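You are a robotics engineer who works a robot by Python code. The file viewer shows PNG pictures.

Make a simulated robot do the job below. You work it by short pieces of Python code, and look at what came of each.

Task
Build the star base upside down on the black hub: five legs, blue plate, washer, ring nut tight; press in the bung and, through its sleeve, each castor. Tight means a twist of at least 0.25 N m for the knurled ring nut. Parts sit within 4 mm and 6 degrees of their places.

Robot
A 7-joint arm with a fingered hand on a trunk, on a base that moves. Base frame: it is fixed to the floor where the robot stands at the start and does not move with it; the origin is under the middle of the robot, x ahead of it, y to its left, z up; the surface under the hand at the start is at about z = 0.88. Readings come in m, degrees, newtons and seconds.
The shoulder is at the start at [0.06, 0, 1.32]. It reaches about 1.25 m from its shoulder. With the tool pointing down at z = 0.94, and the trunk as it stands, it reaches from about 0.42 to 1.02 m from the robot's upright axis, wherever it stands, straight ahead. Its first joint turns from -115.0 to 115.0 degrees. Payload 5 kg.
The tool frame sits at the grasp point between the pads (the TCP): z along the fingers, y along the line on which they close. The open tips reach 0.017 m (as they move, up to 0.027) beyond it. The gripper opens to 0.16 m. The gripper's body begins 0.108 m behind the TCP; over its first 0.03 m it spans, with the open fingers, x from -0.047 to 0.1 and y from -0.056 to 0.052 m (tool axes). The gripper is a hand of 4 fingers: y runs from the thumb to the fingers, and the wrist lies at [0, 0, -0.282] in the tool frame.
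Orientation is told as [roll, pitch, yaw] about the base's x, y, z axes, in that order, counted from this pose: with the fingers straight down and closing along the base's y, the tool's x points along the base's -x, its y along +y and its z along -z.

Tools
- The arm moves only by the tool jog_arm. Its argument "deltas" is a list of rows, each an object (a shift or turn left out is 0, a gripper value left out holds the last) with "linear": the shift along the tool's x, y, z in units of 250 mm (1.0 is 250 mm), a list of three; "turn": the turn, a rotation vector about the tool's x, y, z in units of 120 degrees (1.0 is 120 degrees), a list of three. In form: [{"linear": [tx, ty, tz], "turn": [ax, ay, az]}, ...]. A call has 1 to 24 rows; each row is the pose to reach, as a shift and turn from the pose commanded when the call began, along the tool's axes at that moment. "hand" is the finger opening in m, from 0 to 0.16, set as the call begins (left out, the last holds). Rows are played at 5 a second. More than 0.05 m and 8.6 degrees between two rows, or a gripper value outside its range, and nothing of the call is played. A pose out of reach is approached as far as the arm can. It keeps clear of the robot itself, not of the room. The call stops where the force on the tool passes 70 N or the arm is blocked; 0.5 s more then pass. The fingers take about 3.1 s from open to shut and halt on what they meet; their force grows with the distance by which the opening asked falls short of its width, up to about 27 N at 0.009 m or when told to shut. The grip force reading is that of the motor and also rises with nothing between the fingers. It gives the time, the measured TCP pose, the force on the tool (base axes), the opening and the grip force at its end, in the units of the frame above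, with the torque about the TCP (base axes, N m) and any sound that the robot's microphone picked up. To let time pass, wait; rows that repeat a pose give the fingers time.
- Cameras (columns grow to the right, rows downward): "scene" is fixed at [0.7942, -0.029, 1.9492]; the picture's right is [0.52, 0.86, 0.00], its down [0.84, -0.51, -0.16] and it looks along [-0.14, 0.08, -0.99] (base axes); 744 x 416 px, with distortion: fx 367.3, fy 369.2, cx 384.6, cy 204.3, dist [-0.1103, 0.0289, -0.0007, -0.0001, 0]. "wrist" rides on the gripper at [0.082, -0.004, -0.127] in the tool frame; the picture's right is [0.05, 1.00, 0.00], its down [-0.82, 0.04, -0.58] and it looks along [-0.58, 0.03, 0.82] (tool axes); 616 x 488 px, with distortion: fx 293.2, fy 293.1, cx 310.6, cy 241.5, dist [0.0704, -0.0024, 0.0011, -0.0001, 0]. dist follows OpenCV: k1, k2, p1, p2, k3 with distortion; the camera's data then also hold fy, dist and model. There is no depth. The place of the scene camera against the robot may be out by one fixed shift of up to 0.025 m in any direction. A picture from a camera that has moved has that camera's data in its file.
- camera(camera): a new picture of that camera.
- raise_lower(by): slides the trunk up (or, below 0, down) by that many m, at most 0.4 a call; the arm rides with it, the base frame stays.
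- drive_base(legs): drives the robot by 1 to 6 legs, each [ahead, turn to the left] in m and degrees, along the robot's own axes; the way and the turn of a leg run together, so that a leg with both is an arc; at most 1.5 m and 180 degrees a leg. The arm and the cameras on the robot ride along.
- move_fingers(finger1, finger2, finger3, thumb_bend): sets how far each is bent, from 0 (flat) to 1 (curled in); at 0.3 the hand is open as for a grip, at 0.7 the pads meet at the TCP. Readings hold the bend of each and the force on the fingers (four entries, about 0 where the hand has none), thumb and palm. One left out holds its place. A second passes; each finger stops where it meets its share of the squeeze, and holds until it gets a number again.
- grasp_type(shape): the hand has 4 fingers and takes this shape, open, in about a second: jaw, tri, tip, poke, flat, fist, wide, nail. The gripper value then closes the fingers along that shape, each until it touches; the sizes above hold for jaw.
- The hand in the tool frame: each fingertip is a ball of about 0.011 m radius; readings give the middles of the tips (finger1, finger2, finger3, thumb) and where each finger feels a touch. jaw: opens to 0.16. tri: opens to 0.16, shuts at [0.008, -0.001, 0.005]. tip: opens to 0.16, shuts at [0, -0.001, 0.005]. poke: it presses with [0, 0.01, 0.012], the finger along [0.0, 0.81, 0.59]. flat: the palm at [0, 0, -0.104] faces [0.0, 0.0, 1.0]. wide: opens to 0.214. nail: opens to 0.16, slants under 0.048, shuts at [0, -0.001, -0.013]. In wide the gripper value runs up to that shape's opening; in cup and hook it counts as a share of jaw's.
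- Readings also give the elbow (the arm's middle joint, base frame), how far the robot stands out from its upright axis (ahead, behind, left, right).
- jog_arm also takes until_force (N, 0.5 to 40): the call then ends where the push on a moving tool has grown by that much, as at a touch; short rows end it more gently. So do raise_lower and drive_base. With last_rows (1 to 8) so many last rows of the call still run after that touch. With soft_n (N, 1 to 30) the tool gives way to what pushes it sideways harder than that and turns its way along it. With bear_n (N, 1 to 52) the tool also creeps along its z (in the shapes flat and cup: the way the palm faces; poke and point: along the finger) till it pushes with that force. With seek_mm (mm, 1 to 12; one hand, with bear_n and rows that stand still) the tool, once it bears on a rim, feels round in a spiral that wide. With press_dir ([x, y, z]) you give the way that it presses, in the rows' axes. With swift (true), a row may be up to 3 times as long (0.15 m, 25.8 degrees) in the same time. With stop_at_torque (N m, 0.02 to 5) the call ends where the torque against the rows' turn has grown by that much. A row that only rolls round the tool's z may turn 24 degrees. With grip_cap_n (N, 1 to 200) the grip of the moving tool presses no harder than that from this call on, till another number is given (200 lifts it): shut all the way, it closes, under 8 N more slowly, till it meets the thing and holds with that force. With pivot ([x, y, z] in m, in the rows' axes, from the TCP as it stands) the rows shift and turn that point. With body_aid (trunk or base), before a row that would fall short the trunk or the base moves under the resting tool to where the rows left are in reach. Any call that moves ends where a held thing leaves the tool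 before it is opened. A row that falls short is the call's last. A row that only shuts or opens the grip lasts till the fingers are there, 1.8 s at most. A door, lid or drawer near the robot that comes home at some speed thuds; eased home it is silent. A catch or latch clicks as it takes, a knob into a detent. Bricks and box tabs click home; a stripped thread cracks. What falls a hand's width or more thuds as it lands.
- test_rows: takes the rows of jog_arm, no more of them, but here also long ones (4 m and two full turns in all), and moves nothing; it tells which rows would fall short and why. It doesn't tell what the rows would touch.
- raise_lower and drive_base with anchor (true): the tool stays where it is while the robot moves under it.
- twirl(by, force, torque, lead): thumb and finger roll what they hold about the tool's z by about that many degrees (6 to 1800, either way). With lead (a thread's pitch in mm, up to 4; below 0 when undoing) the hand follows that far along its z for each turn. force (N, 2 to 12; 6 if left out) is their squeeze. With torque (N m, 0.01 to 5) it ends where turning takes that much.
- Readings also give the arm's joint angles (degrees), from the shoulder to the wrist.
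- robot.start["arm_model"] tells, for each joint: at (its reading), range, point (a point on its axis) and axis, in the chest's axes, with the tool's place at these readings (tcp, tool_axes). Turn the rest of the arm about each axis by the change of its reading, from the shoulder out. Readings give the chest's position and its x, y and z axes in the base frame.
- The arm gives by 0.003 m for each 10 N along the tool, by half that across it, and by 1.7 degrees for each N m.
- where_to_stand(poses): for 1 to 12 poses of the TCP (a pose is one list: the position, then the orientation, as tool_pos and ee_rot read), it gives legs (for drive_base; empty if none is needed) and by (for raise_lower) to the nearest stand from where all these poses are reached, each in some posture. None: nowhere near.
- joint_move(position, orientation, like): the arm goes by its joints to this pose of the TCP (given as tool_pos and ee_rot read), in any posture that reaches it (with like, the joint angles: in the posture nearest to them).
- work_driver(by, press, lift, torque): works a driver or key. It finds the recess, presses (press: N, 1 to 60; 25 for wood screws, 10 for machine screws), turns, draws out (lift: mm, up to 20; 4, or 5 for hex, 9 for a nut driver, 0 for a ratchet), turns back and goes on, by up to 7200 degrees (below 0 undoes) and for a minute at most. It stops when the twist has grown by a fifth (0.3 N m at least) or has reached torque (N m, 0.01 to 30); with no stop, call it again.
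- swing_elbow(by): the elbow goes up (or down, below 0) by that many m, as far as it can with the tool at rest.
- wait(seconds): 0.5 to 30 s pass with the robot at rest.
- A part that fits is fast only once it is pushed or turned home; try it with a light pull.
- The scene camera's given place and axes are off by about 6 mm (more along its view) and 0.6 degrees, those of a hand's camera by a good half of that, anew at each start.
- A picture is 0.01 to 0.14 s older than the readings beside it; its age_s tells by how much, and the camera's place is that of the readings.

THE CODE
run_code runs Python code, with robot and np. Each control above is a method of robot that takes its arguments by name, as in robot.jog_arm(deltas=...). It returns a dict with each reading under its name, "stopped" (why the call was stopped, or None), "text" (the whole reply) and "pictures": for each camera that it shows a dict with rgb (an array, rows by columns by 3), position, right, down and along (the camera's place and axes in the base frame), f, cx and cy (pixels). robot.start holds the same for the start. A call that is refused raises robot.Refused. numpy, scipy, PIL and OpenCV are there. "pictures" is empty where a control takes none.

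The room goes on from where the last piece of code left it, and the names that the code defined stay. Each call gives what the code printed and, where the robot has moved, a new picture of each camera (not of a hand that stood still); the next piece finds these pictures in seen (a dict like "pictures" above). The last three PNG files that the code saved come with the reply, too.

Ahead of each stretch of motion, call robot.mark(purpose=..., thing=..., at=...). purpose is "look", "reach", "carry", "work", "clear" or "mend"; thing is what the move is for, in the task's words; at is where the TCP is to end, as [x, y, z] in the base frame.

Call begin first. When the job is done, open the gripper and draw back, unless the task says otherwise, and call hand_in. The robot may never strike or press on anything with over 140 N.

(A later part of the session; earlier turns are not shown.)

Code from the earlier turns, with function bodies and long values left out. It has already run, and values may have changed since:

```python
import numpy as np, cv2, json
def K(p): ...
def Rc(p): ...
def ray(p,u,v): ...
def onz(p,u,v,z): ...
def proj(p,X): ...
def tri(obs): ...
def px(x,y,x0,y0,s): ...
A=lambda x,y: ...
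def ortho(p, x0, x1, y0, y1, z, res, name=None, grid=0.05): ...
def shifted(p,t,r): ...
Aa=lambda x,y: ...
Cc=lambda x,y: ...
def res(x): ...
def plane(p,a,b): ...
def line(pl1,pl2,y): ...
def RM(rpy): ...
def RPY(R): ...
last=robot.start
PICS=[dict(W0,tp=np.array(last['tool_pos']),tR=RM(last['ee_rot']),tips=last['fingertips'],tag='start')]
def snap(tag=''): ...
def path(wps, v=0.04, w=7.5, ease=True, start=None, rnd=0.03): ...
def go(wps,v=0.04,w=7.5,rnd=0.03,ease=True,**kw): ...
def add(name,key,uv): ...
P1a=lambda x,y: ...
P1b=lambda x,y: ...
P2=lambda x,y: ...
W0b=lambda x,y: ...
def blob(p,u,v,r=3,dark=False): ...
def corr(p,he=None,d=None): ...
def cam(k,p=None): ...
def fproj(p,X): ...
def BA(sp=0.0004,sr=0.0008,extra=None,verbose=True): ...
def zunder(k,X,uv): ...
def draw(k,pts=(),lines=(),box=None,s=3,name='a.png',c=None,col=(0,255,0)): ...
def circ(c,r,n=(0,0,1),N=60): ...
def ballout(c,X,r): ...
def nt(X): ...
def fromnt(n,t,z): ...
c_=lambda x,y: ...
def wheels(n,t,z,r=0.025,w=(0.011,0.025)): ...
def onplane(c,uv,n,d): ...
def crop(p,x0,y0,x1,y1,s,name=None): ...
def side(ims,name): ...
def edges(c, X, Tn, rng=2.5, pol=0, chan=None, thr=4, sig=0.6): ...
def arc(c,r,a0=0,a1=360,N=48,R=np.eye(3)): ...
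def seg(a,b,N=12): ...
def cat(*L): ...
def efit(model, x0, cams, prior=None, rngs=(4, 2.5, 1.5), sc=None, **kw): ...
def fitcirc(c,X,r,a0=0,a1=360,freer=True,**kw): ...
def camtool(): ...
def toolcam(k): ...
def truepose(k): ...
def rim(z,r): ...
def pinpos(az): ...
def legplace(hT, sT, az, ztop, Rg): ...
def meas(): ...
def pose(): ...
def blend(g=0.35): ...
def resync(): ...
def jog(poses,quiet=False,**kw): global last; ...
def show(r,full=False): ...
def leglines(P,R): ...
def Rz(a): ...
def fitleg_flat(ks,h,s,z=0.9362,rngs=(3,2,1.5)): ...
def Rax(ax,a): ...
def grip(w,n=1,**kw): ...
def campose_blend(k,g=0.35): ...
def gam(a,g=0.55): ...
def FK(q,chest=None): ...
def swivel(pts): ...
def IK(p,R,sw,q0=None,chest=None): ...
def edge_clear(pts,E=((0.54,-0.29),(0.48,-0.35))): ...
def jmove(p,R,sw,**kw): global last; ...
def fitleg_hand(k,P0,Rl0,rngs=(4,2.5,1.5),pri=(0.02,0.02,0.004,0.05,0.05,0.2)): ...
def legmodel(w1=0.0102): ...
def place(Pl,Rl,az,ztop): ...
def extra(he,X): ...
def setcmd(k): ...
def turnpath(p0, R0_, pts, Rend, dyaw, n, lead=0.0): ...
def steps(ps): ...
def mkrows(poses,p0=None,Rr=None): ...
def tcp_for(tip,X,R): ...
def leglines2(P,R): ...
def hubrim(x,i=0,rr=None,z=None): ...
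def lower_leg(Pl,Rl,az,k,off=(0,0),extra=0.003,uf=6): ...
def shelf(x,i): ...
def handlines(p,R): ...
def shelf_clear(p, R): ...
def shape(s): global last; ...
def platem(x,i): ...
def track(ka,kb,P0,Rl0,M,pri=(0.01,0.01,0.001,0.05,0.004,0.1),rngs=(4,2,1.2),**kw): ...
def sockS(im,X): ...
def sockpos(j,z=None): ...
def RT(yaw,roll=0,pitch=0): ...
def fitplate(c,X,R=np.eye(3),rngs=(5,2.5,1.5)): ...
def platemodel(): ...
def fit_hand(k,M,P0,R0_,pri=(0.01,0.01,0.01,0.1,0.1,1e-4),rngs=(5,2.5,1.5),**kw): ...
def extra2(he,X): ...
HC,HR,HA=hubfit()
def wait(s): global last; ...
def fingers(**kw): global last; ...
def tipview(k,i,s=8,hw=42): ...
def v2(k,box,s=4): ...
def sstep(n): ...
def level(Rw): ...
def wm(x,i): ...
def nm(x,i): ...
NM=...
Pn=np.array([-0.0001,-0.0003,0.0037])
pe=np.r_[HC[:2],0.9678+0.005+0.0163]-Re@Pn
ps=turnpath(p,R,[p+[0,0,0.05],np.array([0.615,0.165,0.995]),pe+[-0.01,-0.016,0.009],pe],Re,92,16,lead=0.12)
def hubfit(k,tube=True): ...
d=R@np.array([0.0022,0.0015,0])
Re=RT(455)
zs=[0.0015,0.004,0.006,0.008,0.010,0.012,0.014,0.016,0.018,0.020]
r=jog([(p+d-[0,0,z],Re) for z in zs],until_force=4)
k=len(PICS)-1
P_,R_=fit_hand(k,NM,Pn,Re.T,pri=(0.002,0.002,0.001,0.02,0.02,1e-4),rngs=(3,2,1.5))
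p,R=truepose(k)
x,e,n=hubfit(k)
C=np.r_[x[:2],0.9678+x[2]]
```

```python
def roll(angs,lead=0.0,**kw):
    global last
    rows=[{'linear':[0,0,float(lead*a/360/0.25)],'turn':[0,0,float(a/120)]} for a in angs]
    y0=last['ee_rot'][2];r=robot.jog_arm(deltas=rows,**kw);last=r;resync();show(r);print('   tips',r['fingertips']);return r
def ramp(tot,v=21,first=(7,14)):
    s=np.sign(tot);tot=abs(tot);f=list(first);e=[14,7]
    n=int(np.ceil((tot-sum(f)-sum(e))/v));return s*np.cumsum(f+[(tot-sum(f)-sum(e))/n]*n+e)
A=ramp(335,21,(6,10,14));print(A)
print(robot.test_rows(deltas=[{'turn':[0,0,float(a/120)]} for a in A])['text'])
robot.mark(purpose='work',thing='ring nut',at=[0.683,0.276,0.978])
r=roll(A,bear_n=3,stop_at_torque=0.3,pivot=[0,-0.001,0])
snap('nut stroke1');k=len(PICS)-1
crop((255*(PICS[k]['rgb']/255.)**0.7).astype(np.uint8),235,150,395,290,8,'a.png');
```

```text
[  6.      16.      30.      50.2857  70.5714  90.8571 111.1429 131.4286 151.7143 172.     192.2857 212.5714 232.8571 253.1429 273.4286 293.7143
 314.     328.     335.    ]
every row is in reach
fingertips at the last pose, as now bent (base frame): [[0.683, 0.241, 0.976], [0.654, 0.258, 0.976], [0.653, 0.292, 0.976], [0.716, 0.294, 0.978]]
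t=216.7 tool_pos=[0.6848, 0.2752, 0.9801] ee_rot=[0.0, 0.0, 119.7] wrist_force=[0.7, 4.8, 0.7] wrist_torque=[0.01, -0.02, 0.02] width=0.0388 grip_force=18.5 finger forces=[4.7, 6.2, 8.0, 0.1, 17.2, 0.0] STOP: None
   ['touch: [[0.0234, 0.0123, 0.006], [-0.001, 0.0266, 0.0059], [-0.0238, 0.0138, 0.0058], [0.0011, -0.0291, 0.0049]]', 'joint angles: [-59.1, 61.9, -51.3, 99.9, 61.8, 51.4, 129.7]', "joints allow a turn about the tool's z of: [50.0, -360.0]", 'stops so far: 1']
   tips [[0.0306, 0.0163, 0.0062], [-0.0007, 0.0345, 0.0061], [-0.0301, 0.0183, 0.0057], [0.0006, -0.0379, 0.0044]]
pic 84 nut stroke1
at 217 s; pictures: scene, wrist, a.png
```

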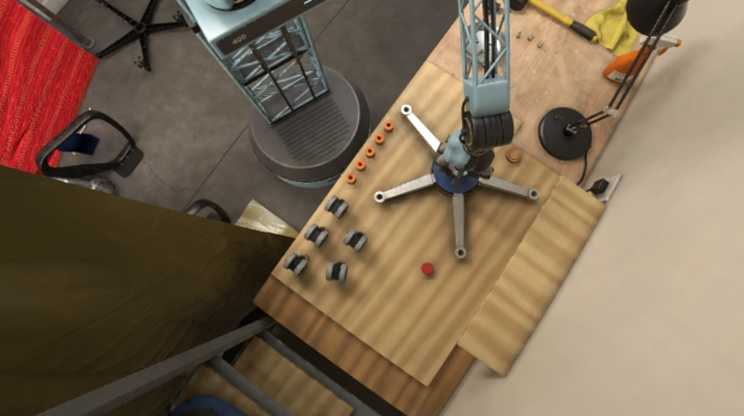

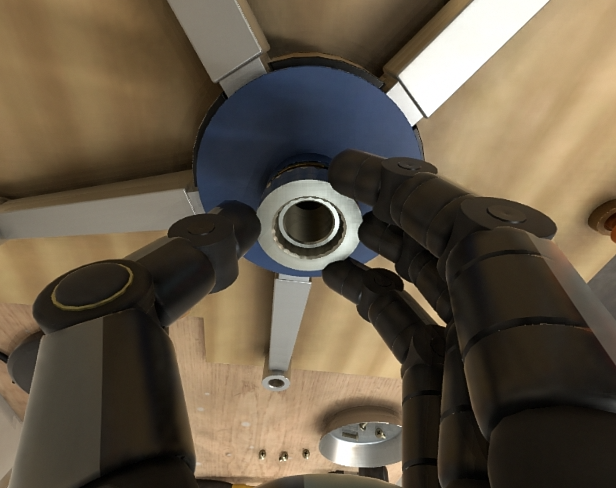

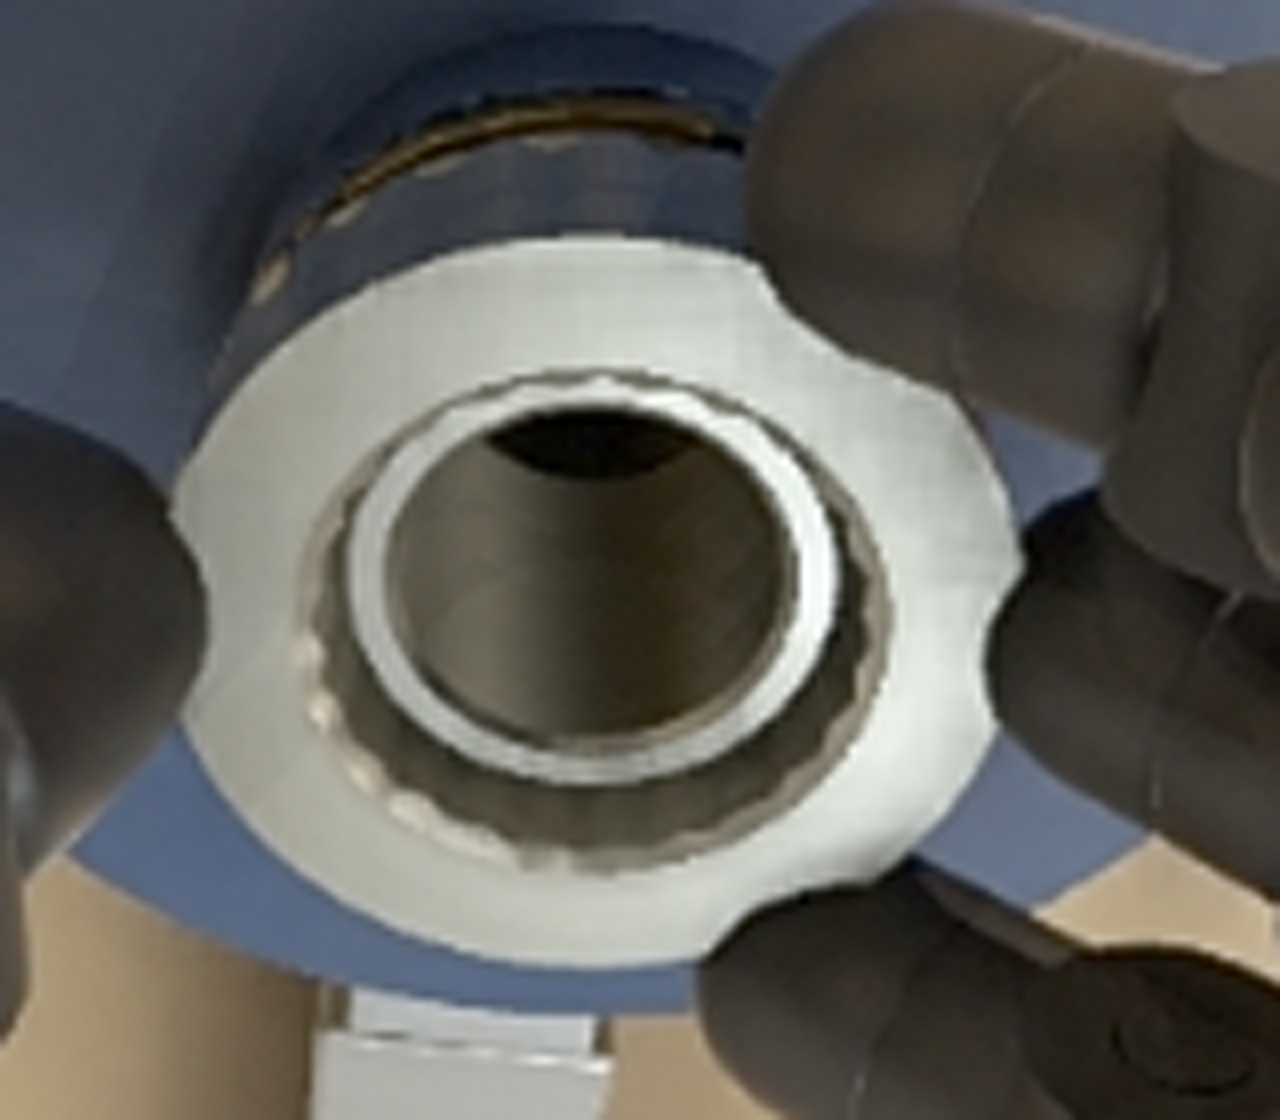

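```python
def nutgap(k,z0=0.011):
    c=toolcam(k)
    P_,R_=np.array([-0.0005,-0.0003,0.0037]),None
    def m(x,i): return cat(arc([x[0],x[1],x[2]],0.0277,N=60))
    return
def tubez(k,P,z0):
    c=toolcam(k);x,e,n=efit(lambda x,i:arc([P[0],P[1],x[0]],0.0158,100,260,N=30),[z0],[c],rngs=(2.5,1.5,1));return x[0]-P[2],e,n
Pn=np.array([-0.0005,-0.0003,0.0037])
print(tubez(83,Pn,0.012),tubez(84,Pn,0.010))
def rewind(tot,dz,dxy=(0,0)):
    global last
    p,R=pose();d=R.T@np.array([dxy[0],dxy[1],-dz])
    A=ramp(-tot,23,(8,16))
    rows=[{'linear':[0,0,0],'turn':[0,0,0]}]+[{'linear':[float(v) for v in d*(a/A[-1])/0.25],'turn':[0,0,float(a/120)]} for a in A]
    r=robot.jog_arm(deltas=rows,hand=0.066);last=r;resync();show(r);print('   tips',r['fingertips']);return r
robot.mark(purpose='work',thing='ring nut',at=[0.683,0.276,0.976])
r=rewind(335,0.004,(0,0.0008))
snap('nut rewound');k=len(PICS)-1
P_,R_=fit_hand(k,NM,Pn-[0,0,0.004],Re.T,pri=(0.003,0.003,0.003,0.01,0.01,1e-4),rngs=(3,2,1.5));print(tubez(k,P_,P_[2]+0.007))
crop((255*(PICS[k]['rgb']/255.)**0.7).astype(np.uint8),235,150,395,290,8,'a.png');
```

```text
(np.float64(0.008386510901859403), 0.23526098368121323, [25]) (np.float64(0.0062974811163404535), 0.13923093011008986, [30])
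t=222.7 tool_pos=[0.6827, 0.2755, 0.9736] ee_rot=[0.1, 0.1, 95.1] wrist_force=[0.3, -0.1, 0.4] wrist_torque=[-0.01, -0.01, -0.04] width=0.066 grip_force=0.2 finger forces=[0.0, 0.0, 0.1, 0.0, 0.0, 0.1] STOP: None
   ['joint angles: [-5.6, 51.3, 25.1, 99.8, -33.6, 36.8, -135.1]', "joints allow a turn about the tool's z of: [360.0, -60.0]", 'stops so far: 1']
   tips [[0.03, 0.0427, 0.0059], [-0.0006, 0.0441, 0.0064], [-0.0302, 0.0429, 0.0058], [-0.0001, -0.0458, 0.0034]]
pic 85 nut rewound
inhand [-0.5 -0.8 -1.9] d [-0.  -0.5 -1.6] [ 0.03 -0.1  -0.  ] 0.23 [80]
(np.float64(0.006069581130658373), 0.18758347818056764, [30])
at 223 s; pictures: scene, wrist, a.png
```

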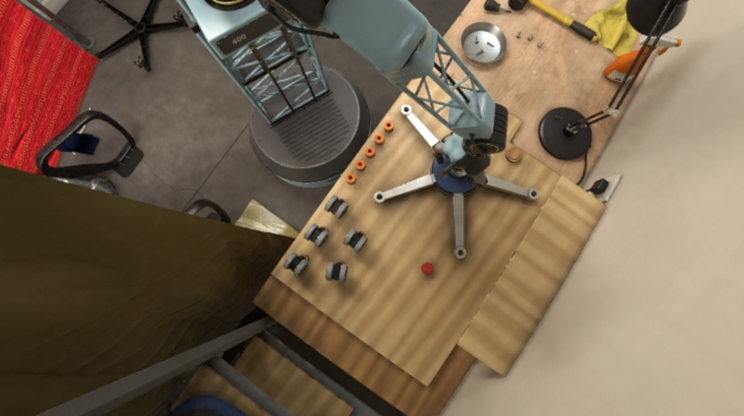

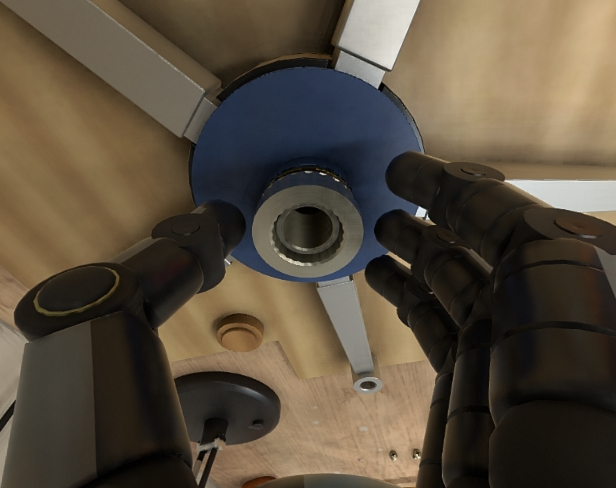

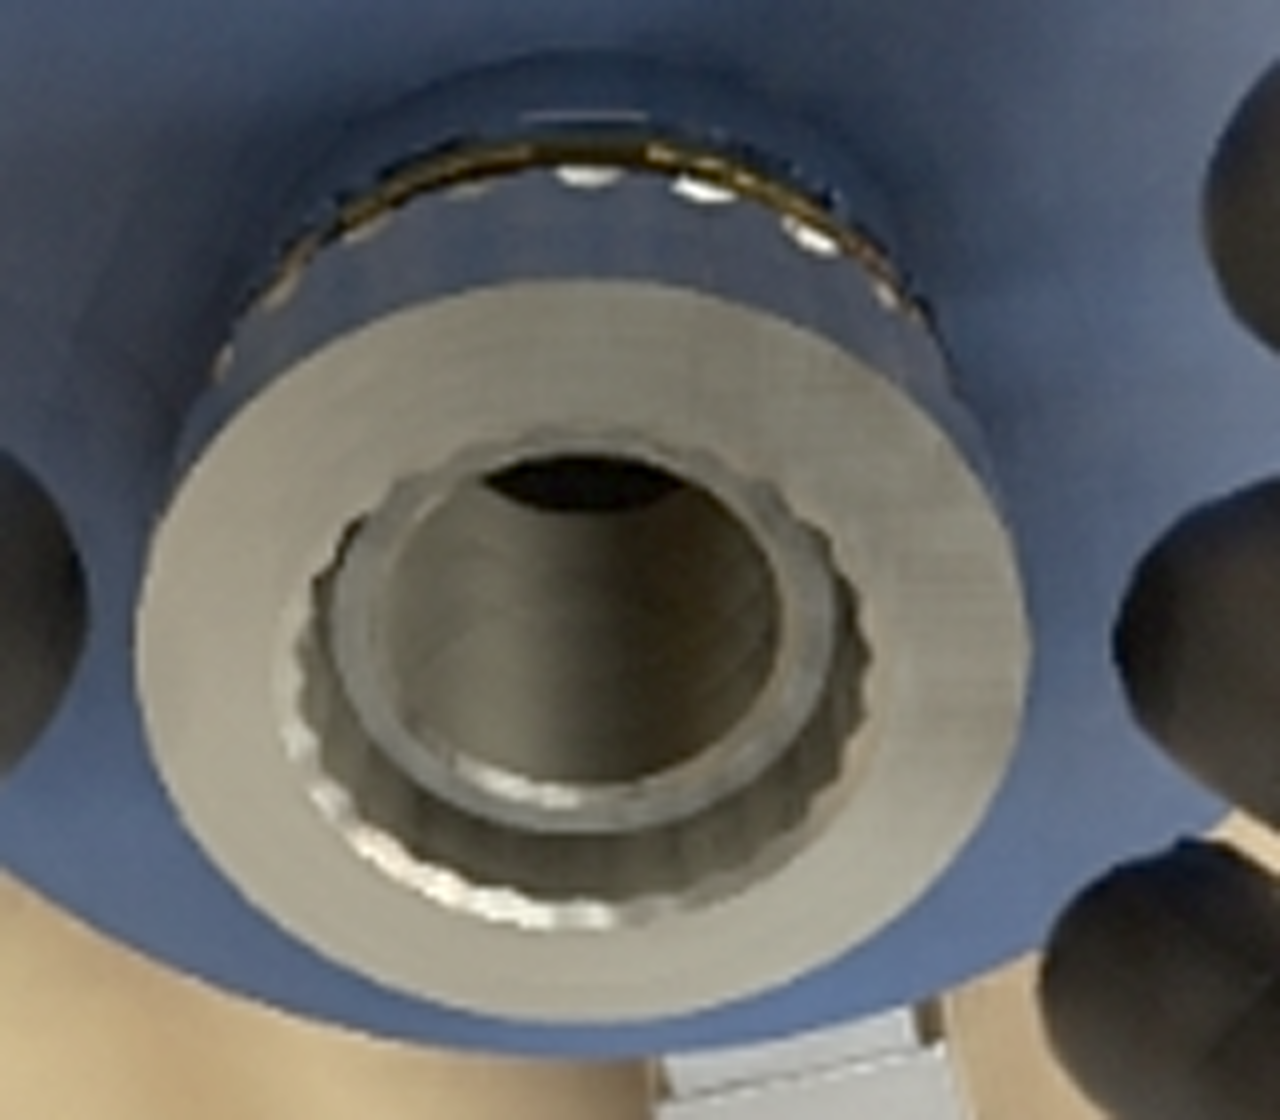

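```python
def stroke(tot,tq=0.3):
    A=ramp(tot,22,(6,12,17));assert len(A)<=21
    return roll([0,0,0]+list(A),lead=0.0026,hand=0.0,stop_at_torque=tq,pivot=[0,-0.001,0])
r=stroke(345)
snap('nut stroke2');k=len(PICS)-1
P_,R_=fit_hand(k,NM,P_,Re.T,pri=(0.003,0.003,0.003,0.01,0.01,1e-4),rngs=(3,2,1.5));print(tubez(k,P_,P_[2]+0.0035))
crop((255*(PICS[k]['rgb']/255.)**0.7).astype(np.uint8),235,150,395,290,8,'a.png');
```

```text
t=228.1 tool_pos=[0.6846, 0.274, 0.9722] ee_rot=[0.0, 0.3, 109.8] wrist_force=[0.6, -5.9, -0.1] wrist_torque=[-0.04, -0.01, 0.04] width=0.0382 grip_force=17.8 finger forces=[9.6, 5.3, 7.0, 0.0, 14.3, 0.0] STOP: None
   ['touch: [[0.0242, 0.0076, 0.0059], [0.0016, 0.0262, 0.0053], [-0.0241, 0.0169, 0.0061], [-0.0005, -0.0276, 0.0049]]', 'joint angles: [-58.1, 61.7, -49.6, 99.9, 60.9, 49.8, 140.0]', "joints allow a turn about the tool's z of: [40.0, -360.0]", 'stops so far: 1']
   tips [[0.0301, 0.0115, 0.0057], [-0.0008, 0.0342, 0.0059], [-0.0302, 0.0223, 0.0059], [0.0003, -0.0377, 0.0044]]
pic 86 nut stroke2
inhand [-2.1 -0.5 -2.2] d [-1.6  0.3 -0.3] [-0.02  0.03  0.  ] 0.22 [73]
(np.float64(0.0037031934556123226), 0.129272063701171, [30])
at 228 s; pictures: scene, wrist, a.png
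```

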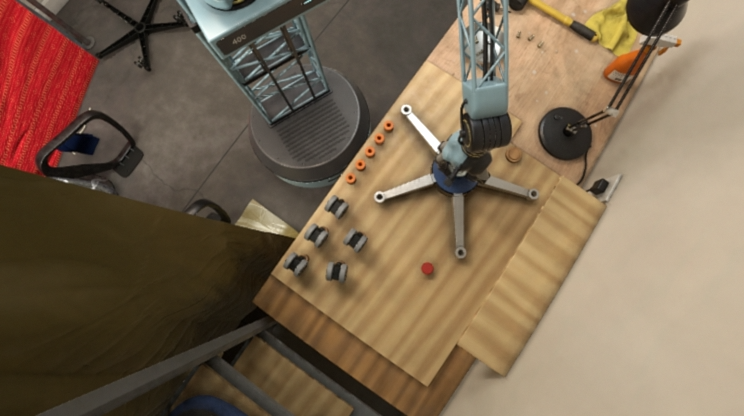

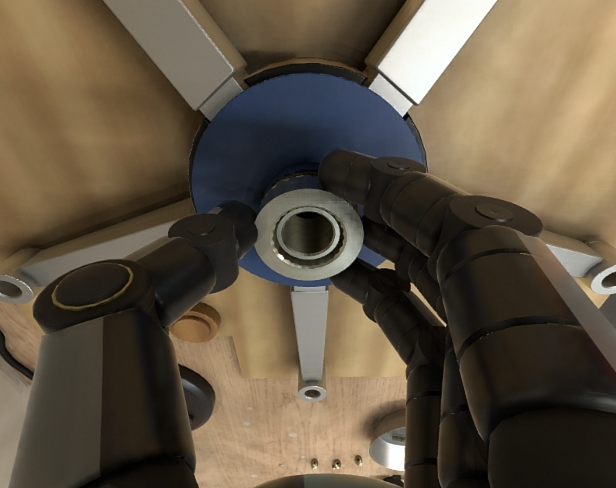

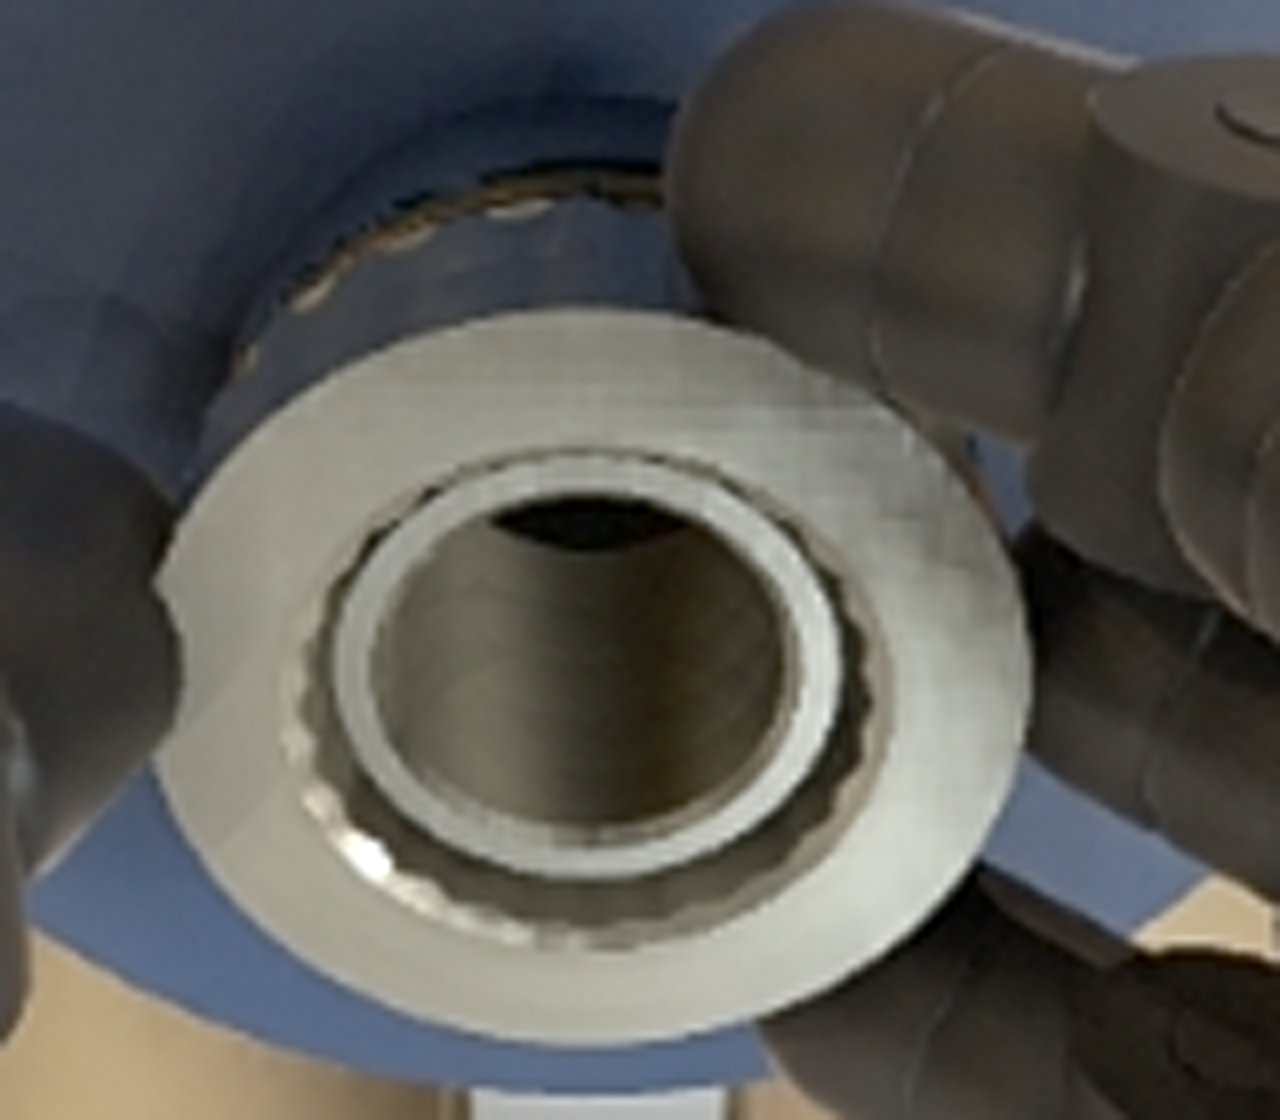

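```python
r=rewind(345,0.0,(0,0.0003))
snap('nut rewound2');k=len(PICS)-1
P_,R_=fit_hand(k,NM,np.array([-0.0005,-0.0008,-0.002]),Re.T,pri=(0.003,0.003,0.003,0.01,0.01,1e-4),rngs=(3,2,1.5));print(tubez(k,P_,P_[2]+0.0037))
if not r['stopped'] and np.linalg.norm(P_[:2])<0.003:
    r=stroke(345)
    snap('nut stroke3');k=len(PICS)-1
    P_,R_=fit_hand(k,NM,P_,Re.T,pri=(0.003,0.003,0.003,0.01,0.01,1e-4),rngs=(3,2,1.5));print(tubez(k,P_,P_[2]+0.0013))
crop((255*(PICS[k]['rgb']/255.)**0.7).astype(np.uint8),235,150,395,290,8,'a.png');
```

```text
t=234.2 tool_pos=[0.683, 0.2736, 0.9697] ee_rot=[0.1, 0.4, 94.9] wrist_force=[1.3, 0.2, -0.6] wrist_torque=[0.02, 0.0, -0.04] width=0.0664 grip_force=0.1 finger forces=[0.0, 0.0, 0.0, 0.0, 0.1, 0.0] STOP: None
   ['joint angles: [-5.2, 51.7, 25.8, 99.7, -35.1, 37.1, -133.7]', "joints allow a turn about the tool's z of: [360.0, -60.0]", 'stops so far: 1']
   tips [[0.0297, 0.0436, 0.0066], [0.0005, 0.0442, 0.0067], [-0.03, 0.0436, 0.0055], [0.0004, -0.0471, 0.0037]]
pic 87 nut rewound2
inhand [-1.2 -0.5 -1.9] d [-0.7  0.3  0.1] [ 0.03 -0.08 -0.  ] 0.18 [75]
(np.float64(0.003709605354027971), 0.13211435904292013, [30])
t=240.0 tool_pos=[0.6831, 0.2753, 0.9693] ee_rot=[0.2, 0.0, 109.7] wrist_force=[-0.3, -2.1, -0.8] wrist_torque=[-0.01, 0.02, 0.03] width=0.0377 grip_force=13.8 finger forces=[8.2, 7.0, 6.2, 0.1, 15.2, 0.0] STOP: None
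   ['touch: [[0.0239, 0.0096, 0.0061], [0.0009, 0.0268, 0.0069], [-0.0232, 0.0155, 0.0061], [0.0007, -0.027, 0.004]]', 'joint angles: [-57.8, 61.8, -49.2, 99.7, 60.9, 49.9, 140.0]', "joints allow a turn about the tool's z of: [40.0, -360.0]", 'stops so far: 1']
   tips [[0.0298, 0.0144, 0.0066], [0.0004, 0.0339, 0.0069], [-0.0303, 0.0194, 0.0058], [0.0002, -0.0379, 0.0048]]
pic 88 nut stroke3
inhand [-1.1 -0.3 -2.3] d [ 0.2  0.2 -0.4] [-0.09 -0.15 -0.  ] 0.31 [79]
(np.float64(0.0015405024322531816), 0.2456774523826768, [30])
at 240 s; pictures: scene, wrist, a.png
```

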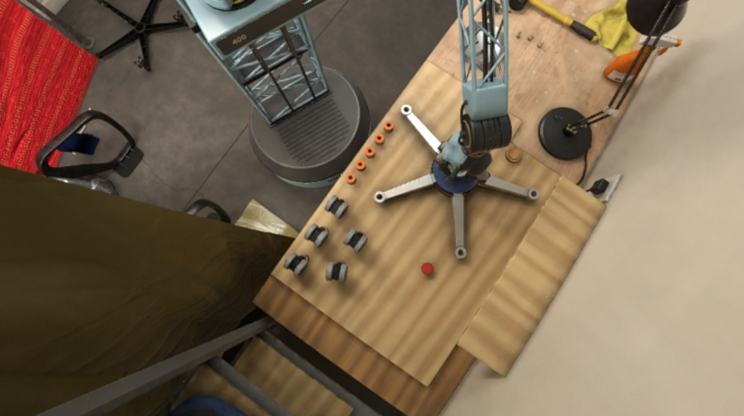

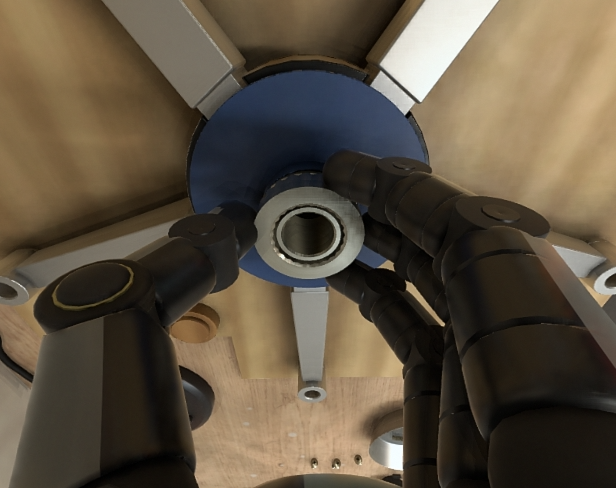

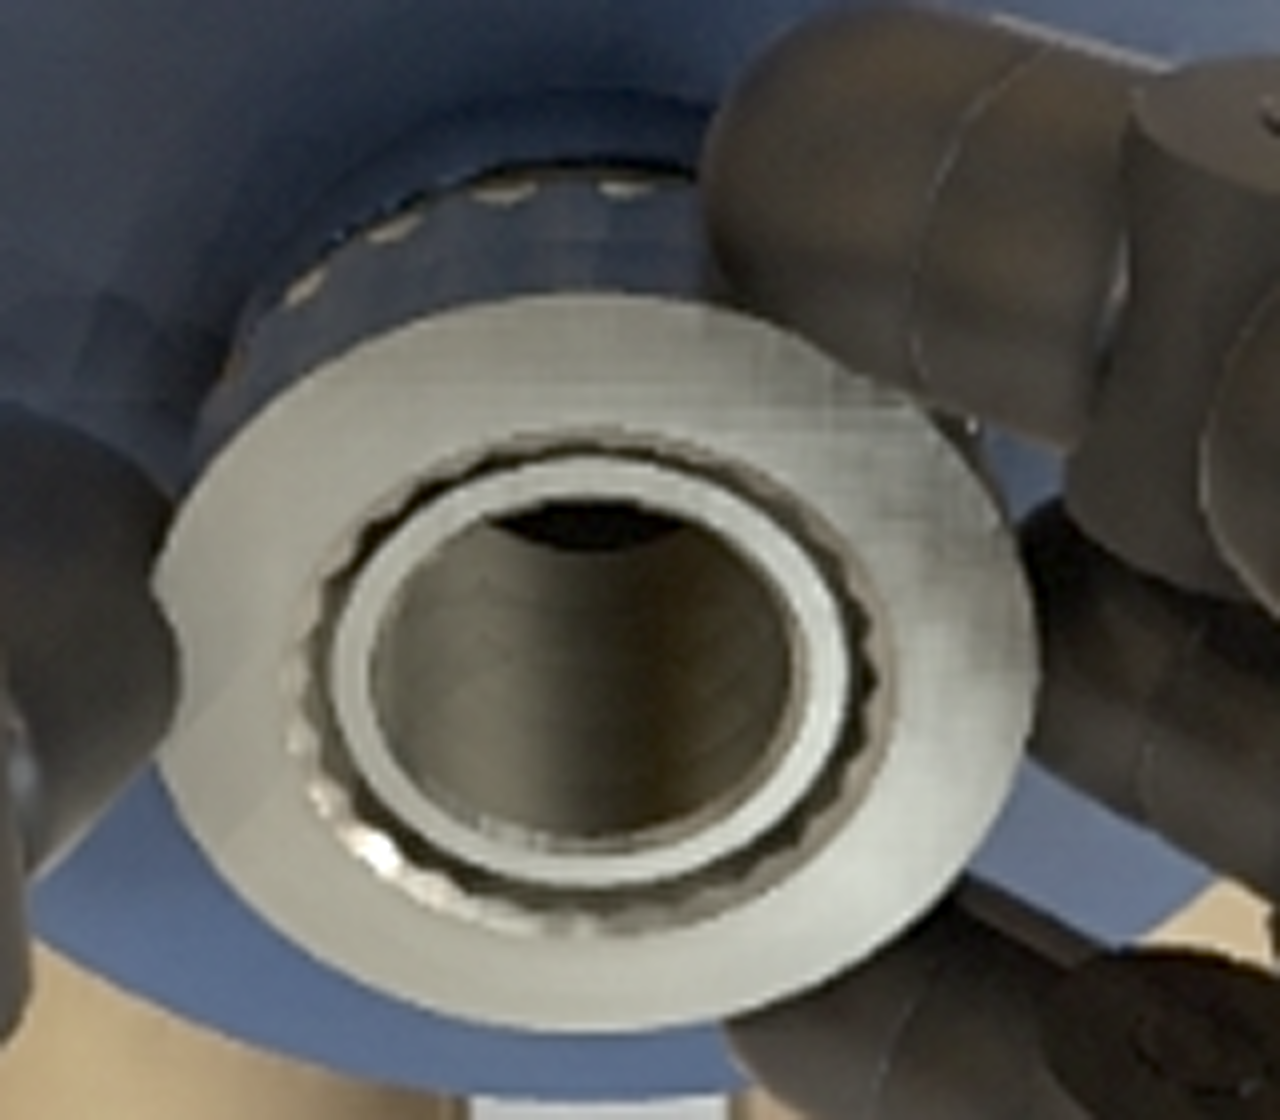

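```python
r=rewind(345,0.0,(0,0.0))
snap('nut rewound3');k=len(PICS)-1
P_,R_=fit_hand(k,NM,np.array([-0.0005,-0.0008,-0.002]),Re.T,pri=(0.003,0.003,0.003,0.01,0.01,1e-4),rngs=(3,2,1.5));print(tubez(k,P_,P_[2]+0.0015))
if not r['stopped'] and np.linalg.norm(P_[:2])<0.003:
    A=np.cumsum([6,11]+[17]*18+[10]);print(A)
    r=roll([0,0,0]+list(A),lead=0.0025,hand=0.0,stop_at_torque=0.25,pivot=[0,-0.001,0],grip_cap_n=22)
    snap('nut stroke4');k=len(PICS)-1
    P_,R_=fit_hand(k,NM,P_,Re.T,pri=(0.003,0.003,0.003,0.01,0.01,1e-4),rngs=(3,2,1.5));print(tubez(k,P_,P_[2]))
crop((255*(PICS[k]['rgb']/255.)**0.7).astype(np.uint8),235,150,395,290,8,'a.png');
```

```text
t=245.3 tool_pos=[0.6838, 0.2745, 0.9687] ee_rot=[0.0, 0.2, 95.1] wrist_force=[-0.9, -1.1, 0.8] wrist_torque=[0.01, -0.04, -0.04] width=0.0666 grip_force=0.1 finger forces=[0.0, 0.1, 0.0, 0.0, 0.0, 0.0] STOP: None
   ['joint angles: [-5.4, 51.7, 25.4, 99.8, -34.7, 36.8, -134.2]', "joints allow a turn about the tool's z of: [360.0, -60.0]", 'stops so far: 1']
   tips [[0.0297, 0.043, 0.0069], [0.0, 0.0433, 0.0071], [-0.0298, 0.0436, 0.0068], [0.0004, -0.0458, 0.0038]]
pic 89 nut rewound3
inhand [-1.5 -0.8 -1.9] d [-1.  -0.   0.1] [-0.08 -0.03  0.  ] 0.29 [81]
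(np.float64(0.0015779208801528807), 0.1240453656815765, [30])
[  6  17  34  51  68  85 102 119 136 153 170 187 204 221 238 255 272 289 306 323 333]
t=251.2 tool_pos=[0.6842, 0.2746, 0.9661] ee_rot=[0.3, 0.1, 121.7] wrist_force=[3.1, 0.1, -0.5] wrist_torque=[-0.02, 0.03, 0.01] width=0.038 grip_force=22.1 finger forces=[9.1, 6.8, 8.4, 0.0, 20.5, 0.0] STOP: None
   ['touch: [[0.0228, 0.0096, 0.0058], [-0.0001, 0.0265, 0.0062], [-0.0245, 0.0161, 0.0053], [-0.0001, -0.0276, 0.0038]]', 'joint angles: [-56.7, 61.1, -47.4, 99.5, 59.2, 48.5, 129.1]', "joints allow a turn about the tool's z of: [50.0, -360.0]", 'stops so far: 1']
   tips [[0.0291, 0.0123, 0.006], [0.0004, 0.0338, 0.0058], [-0.0297, 0.02, 0.006], [-0.0003, -0.0378, 0.0046]]
pic 90 nut stroke4
inhand [-1.3 -0.  -3.2] d [ 0.1  0.8 -1.2] [ 0.12 -0.06 -0.  ] 0.31 [84]
(np.float64(-0.0007057066746145248), 0.13800320559822732, [30])
at 251 s; pictures: scene, wrist, a.png
```

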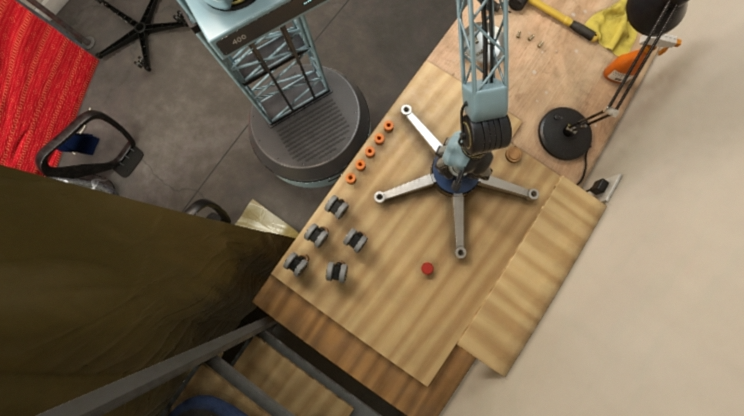

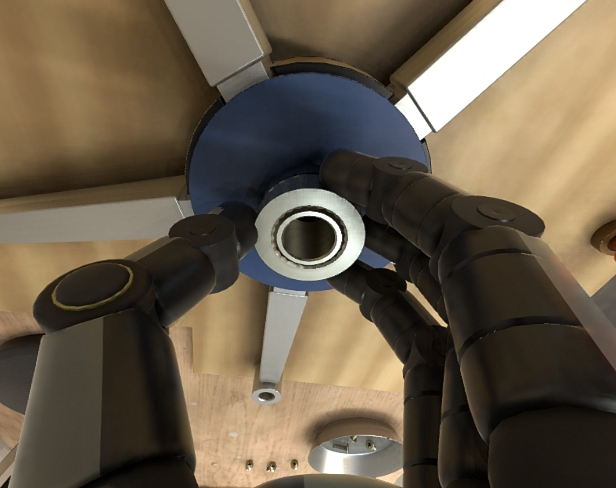

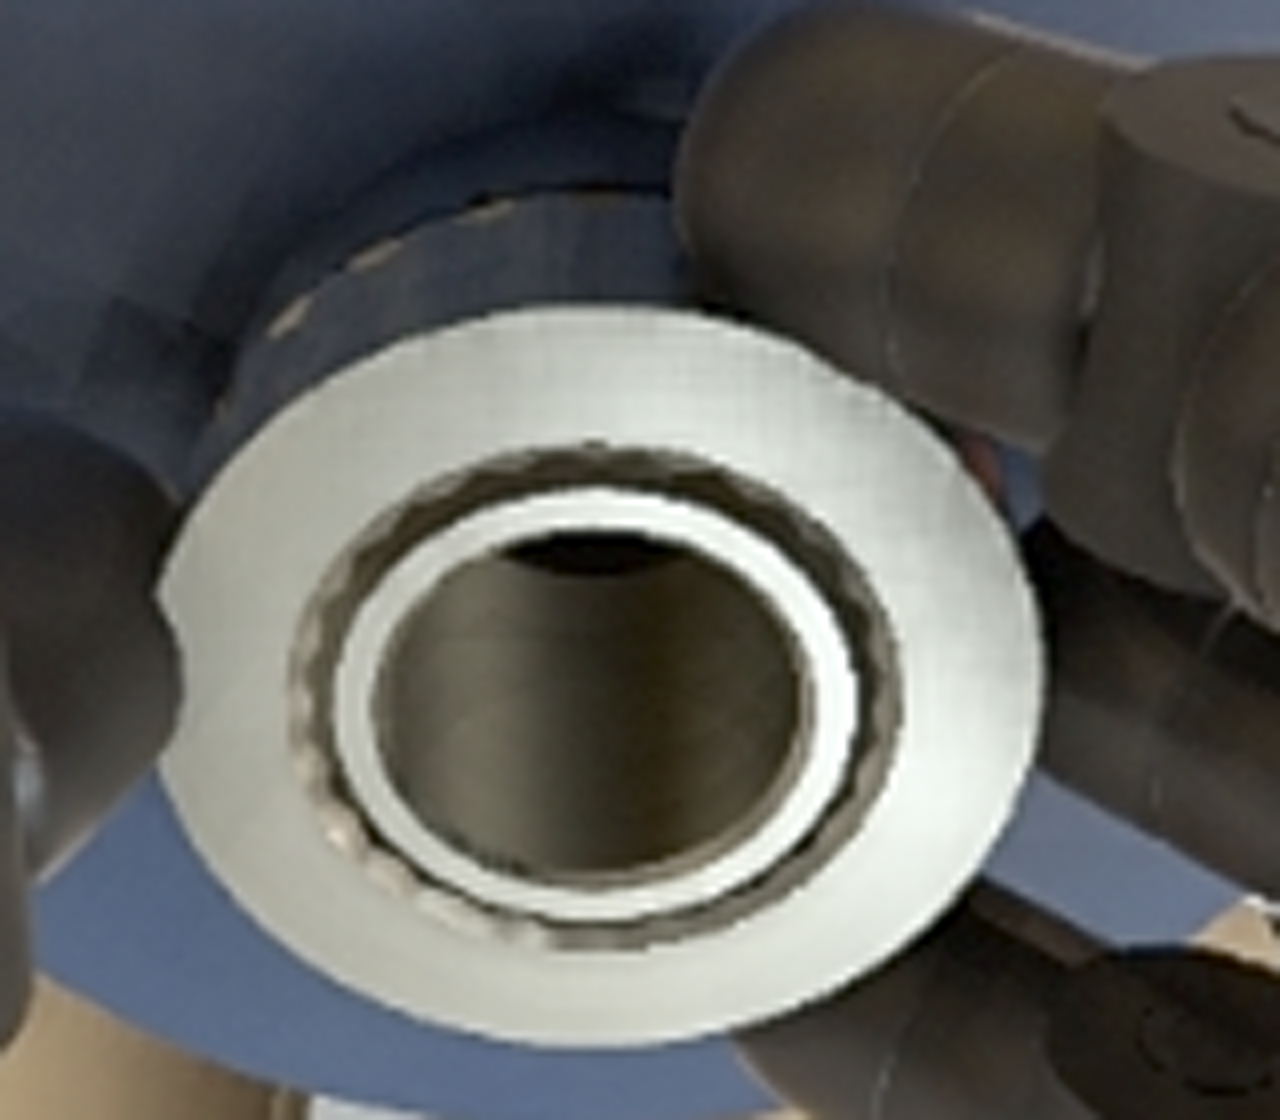

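```python
r=rewind(320,-0.001,(0,0.0005))
snap('nut rewound4');k=len(PICS)-1
P_,R_=fit_hand(k,NM,np.array([-0.001,-0.0008,-0.002]),Re.T,pri=(0.003,0.003,0.003,0.01,0.01,1e-4),rngs=(3,2,1.5));print(tubez(k,P_,P_[2]-0.0007))
if not r['stopped'] and np.linalg.norm(P_[:2])<0.003:
    A=np.cumsum([5,9]+[13]*18+[8]);print(A)
    r=roll([0,0,0]+list(A),lead=0.0025,hand=0.0,stop_at_torque=0.25,pivot=[0,-0.001,0],grip_cap_n=24)
    snap('nut stroke5');k=len(PICS)-1
    P_,R_=fit_hand(k,NM,P_,Re.T,pri=(0.003,0.003,0.003,0.01,0.01,1e-4),rngs=(3,2,1.5));print(tubez(k,P_,P_[2]-0.0015))
crop((255*(PICS[k]['rgb']/255.)**0.7).astype(np.uint8),235,150,395,290,8,'a.png');
```

```text
t=256.3 tool_pos=[0.6835, 0.2743, 0.9685] ee_rot=[0.1, 0.4, 82.0] wrist_force=[-0.3, 0.0, -0.3] wrist_torque=[-0.06, -0.02, -0.03] width=0.0673 grip_force=0.0 finger forces=[0.1, 0.0, 0.0, 0.0, 0.0, 0.1] STOP: None
   ['joint angles: [-7.8, 51.1, 22.1, 99.6, -30.8, 35.6, -124.1]', "joints allow a turn about the tool's z of: [360.0, -70.0]", 'stops so far: 1']
   tips [[0.03, 0.0444, 0.0061], [0.0004, 0.0442, 0.0064], [-0.0296, 0.0446, 0.0054], [0.0, -0.0464, 0.0044]]
pic 91 nut rewound4
inhand [-1.  -0.1 -1. ] d [0.  0.7 1. ] [ 0.06 -0.02 -0.  ] 0.21 [80]
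(np.float64(-0.0012745965097835281), 0.44183665860709087, [24])
[  5  14  27  40  53  66  79  92 105 118 131 144 157 170 183 196 209 222 235 248 256]
t=261.8 tool_pos=[0.6868, 0.2777, 0.9663] ee_rot=[0.3, -0.1, -131.6] wrist_force=[0.8, 0.8, -1.4] wrist_torque=[-0.04, 0.02, -0.39] width=0.0363 grip_force=23.7 finger forces=[8.1, 8.0, 16.3, 0.0, 22.6, 0.1] STOP: stopped in row 22: the torque grew by the amount asked; the commanded pose is now the measured one
   ['touch: [[0.023, 0.0051, 0.0056], [-0.0013, 0.0265, 0.0059], [-0.026, 0.0158, 0.0068], [-0.0023, -0.0276, 0.0041]]', 'joint angles: [-43.8, 52.8, -27.4, 99.0, 36.5, 37.3, 37.4]', "joints allow a turn about the tool's z of: [150.0, -280.0]", 'stops so far: 1', 'stopped in row 22: the torque grew by the amount asked; the commanded pose is now the measured one']
   tips [[0.0298, 0.0079, 0.0065], [0.0008, 0.0354, 0.0062], [-0.0293, 0.0219, 0.0069], [-0.0009, -0.0368, 0.004]]
pic 92 nut stroke5
inhand [-2.7  0.1 -1.7] d [-1.7  0.2 -0.8] [ 0.11 -0.65  0.  ] 0.35 [85]
(np.float64(-0.0019197471991905797), 0.18760460231319548, [30])
at 262 s; pictures: scene, wrist, a.png
```

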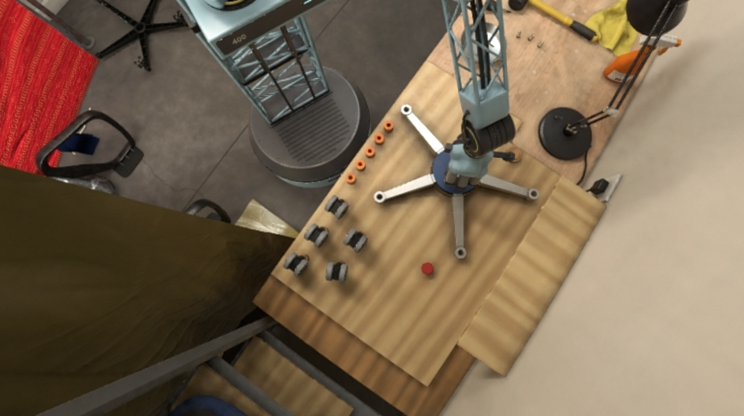

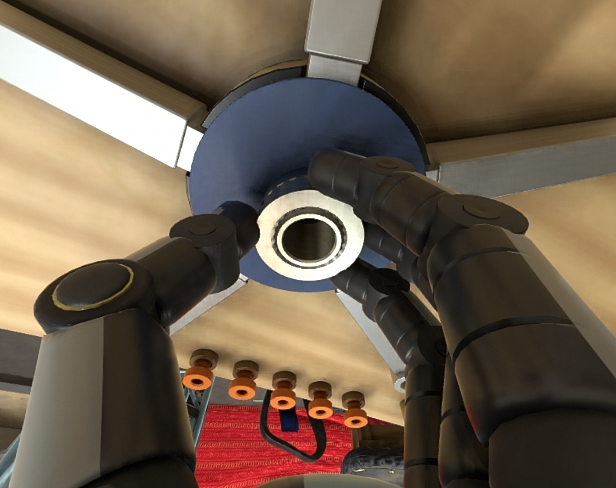

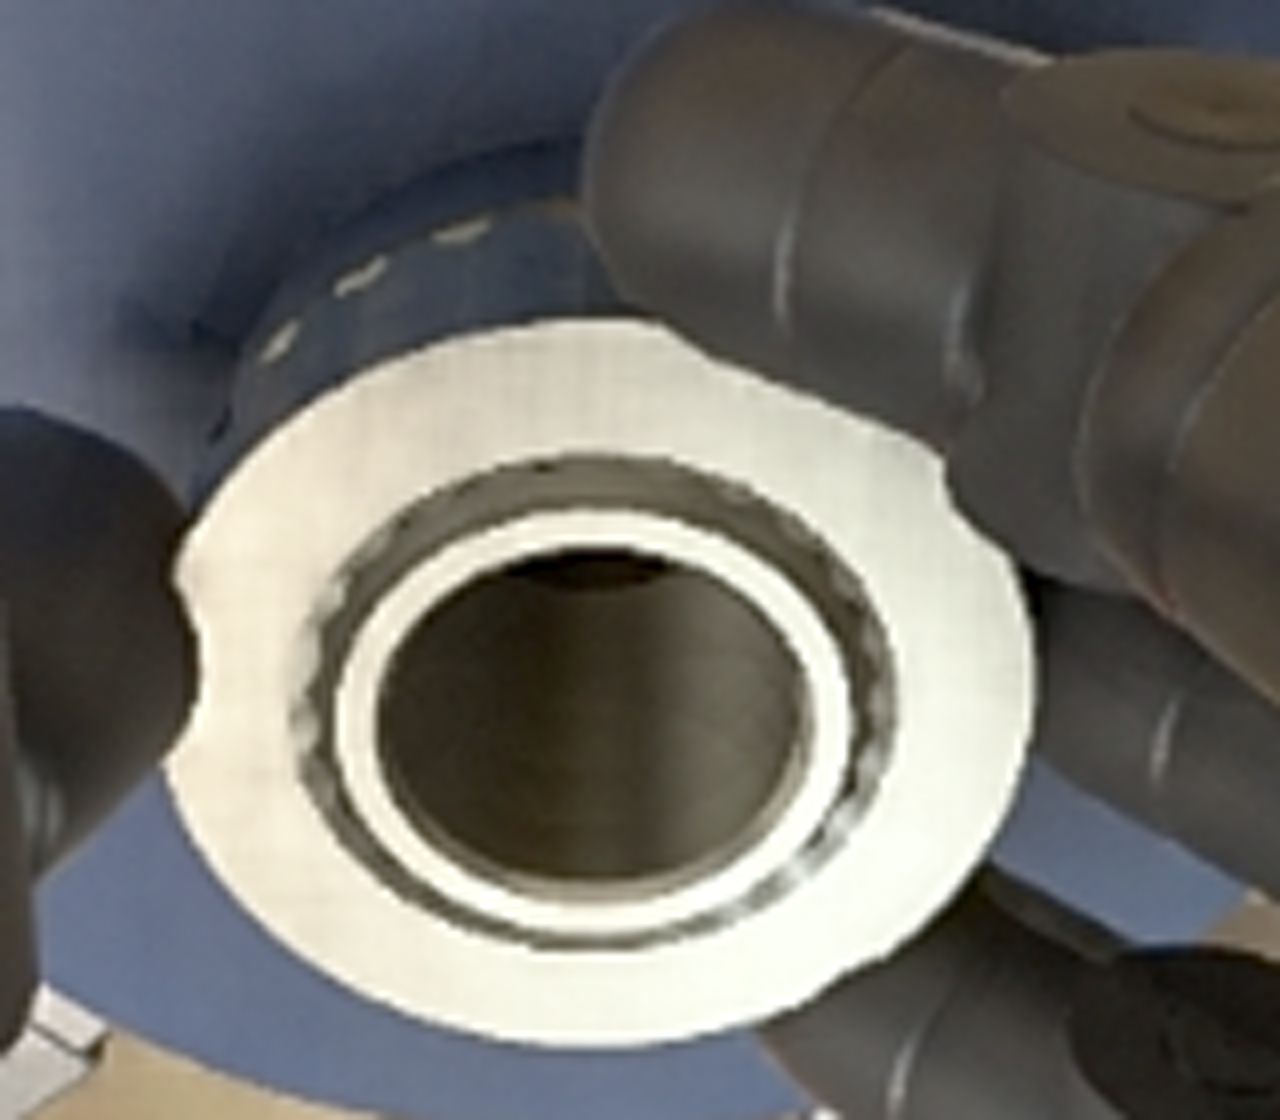

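```python
for i in range(5):
    r=roll([2,4,5] if i<2 else [1.5,3,3],pivot=[-0.002,-0.001,0])
    if r['stopped'] or r['wrist_torque'][2]>0.42: break
snap('nut tight');k=len(PICS)-1
crop((255*(PICS[k]['rgb']/255.)**0.7).astype(np.uint8),235,150,395,290,8,'a.png');
```

```text
t=262.6 tool_pos=[0.687, 0.2775, 0.9662] ee_rot=[0.6, -0.2, -135.2] wrist_force=[2.2, 2.3, 0.3] wrist_torque=[-0.04, -0.01, 0.38] width=0.0363 grip_force=24.3 finger forces=[10.6, 7.7, 12.9, 0.1, 21.0, 0.1] STOP: None
   ['touch: [[0.023, 0.0059, 0.0052], [-0.0006, 0.0268, 0.0055], [-0.0264, 0.0156, 0.0067], [-0.0008, -0.0282, 0.0048]]', 'joint angles: [-44.5, 53.1, -28.3, 98.9, 37.3, 37.8, 40.7]', "joints allow a turn about the tool's z of: [150.0, -290.0]", 'stops so far: 1']
   tips [[0.0306, 0.0059, 0.0052], [0.0008, 0.0354, 0.0062], [-0.0293, 0.0219, 0.0069], [-0.0009, -0.0368, 0.004]]
t=263.5 tool_pos=[0.687, 0.2774, 0.9663] ee_rot=[0.2, -0.2, -139.8] wrist_force=[2.7, 1.7, -0.4] wrist_torque=[-0.12, -0.04, 0.68] width=0.0366 grip_force=24.3 finger forces=[12.7, 7.7, 10.9, 0.0, 19.8, 0.0] STOP: None
   ['touch: [[0.0236, 0.0063, 0.0038], [0.001, 0.0275, 0.0057], [-0.0249, 0.018, 0.0071], [-0.0014, -0.0285, 0.0025]]', 'joint angles: [-44.8, 53.3, -29.0, 98.8, 38.6, 38.3, 44.2]', "joints allow a turn about the tool's z of: [140.0, -290.0]", 'stops so far: 1']
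   tips [[0.03, 0.0053, 0.0057], [0.0008, 0.0354, 0.0062], [-0.0294, 0.0232, 0.0072], [0.0003, -0.0368, 0.003]]
pic 93 nut tight
at 264 s; pictures: scene, wrist, a.png
```

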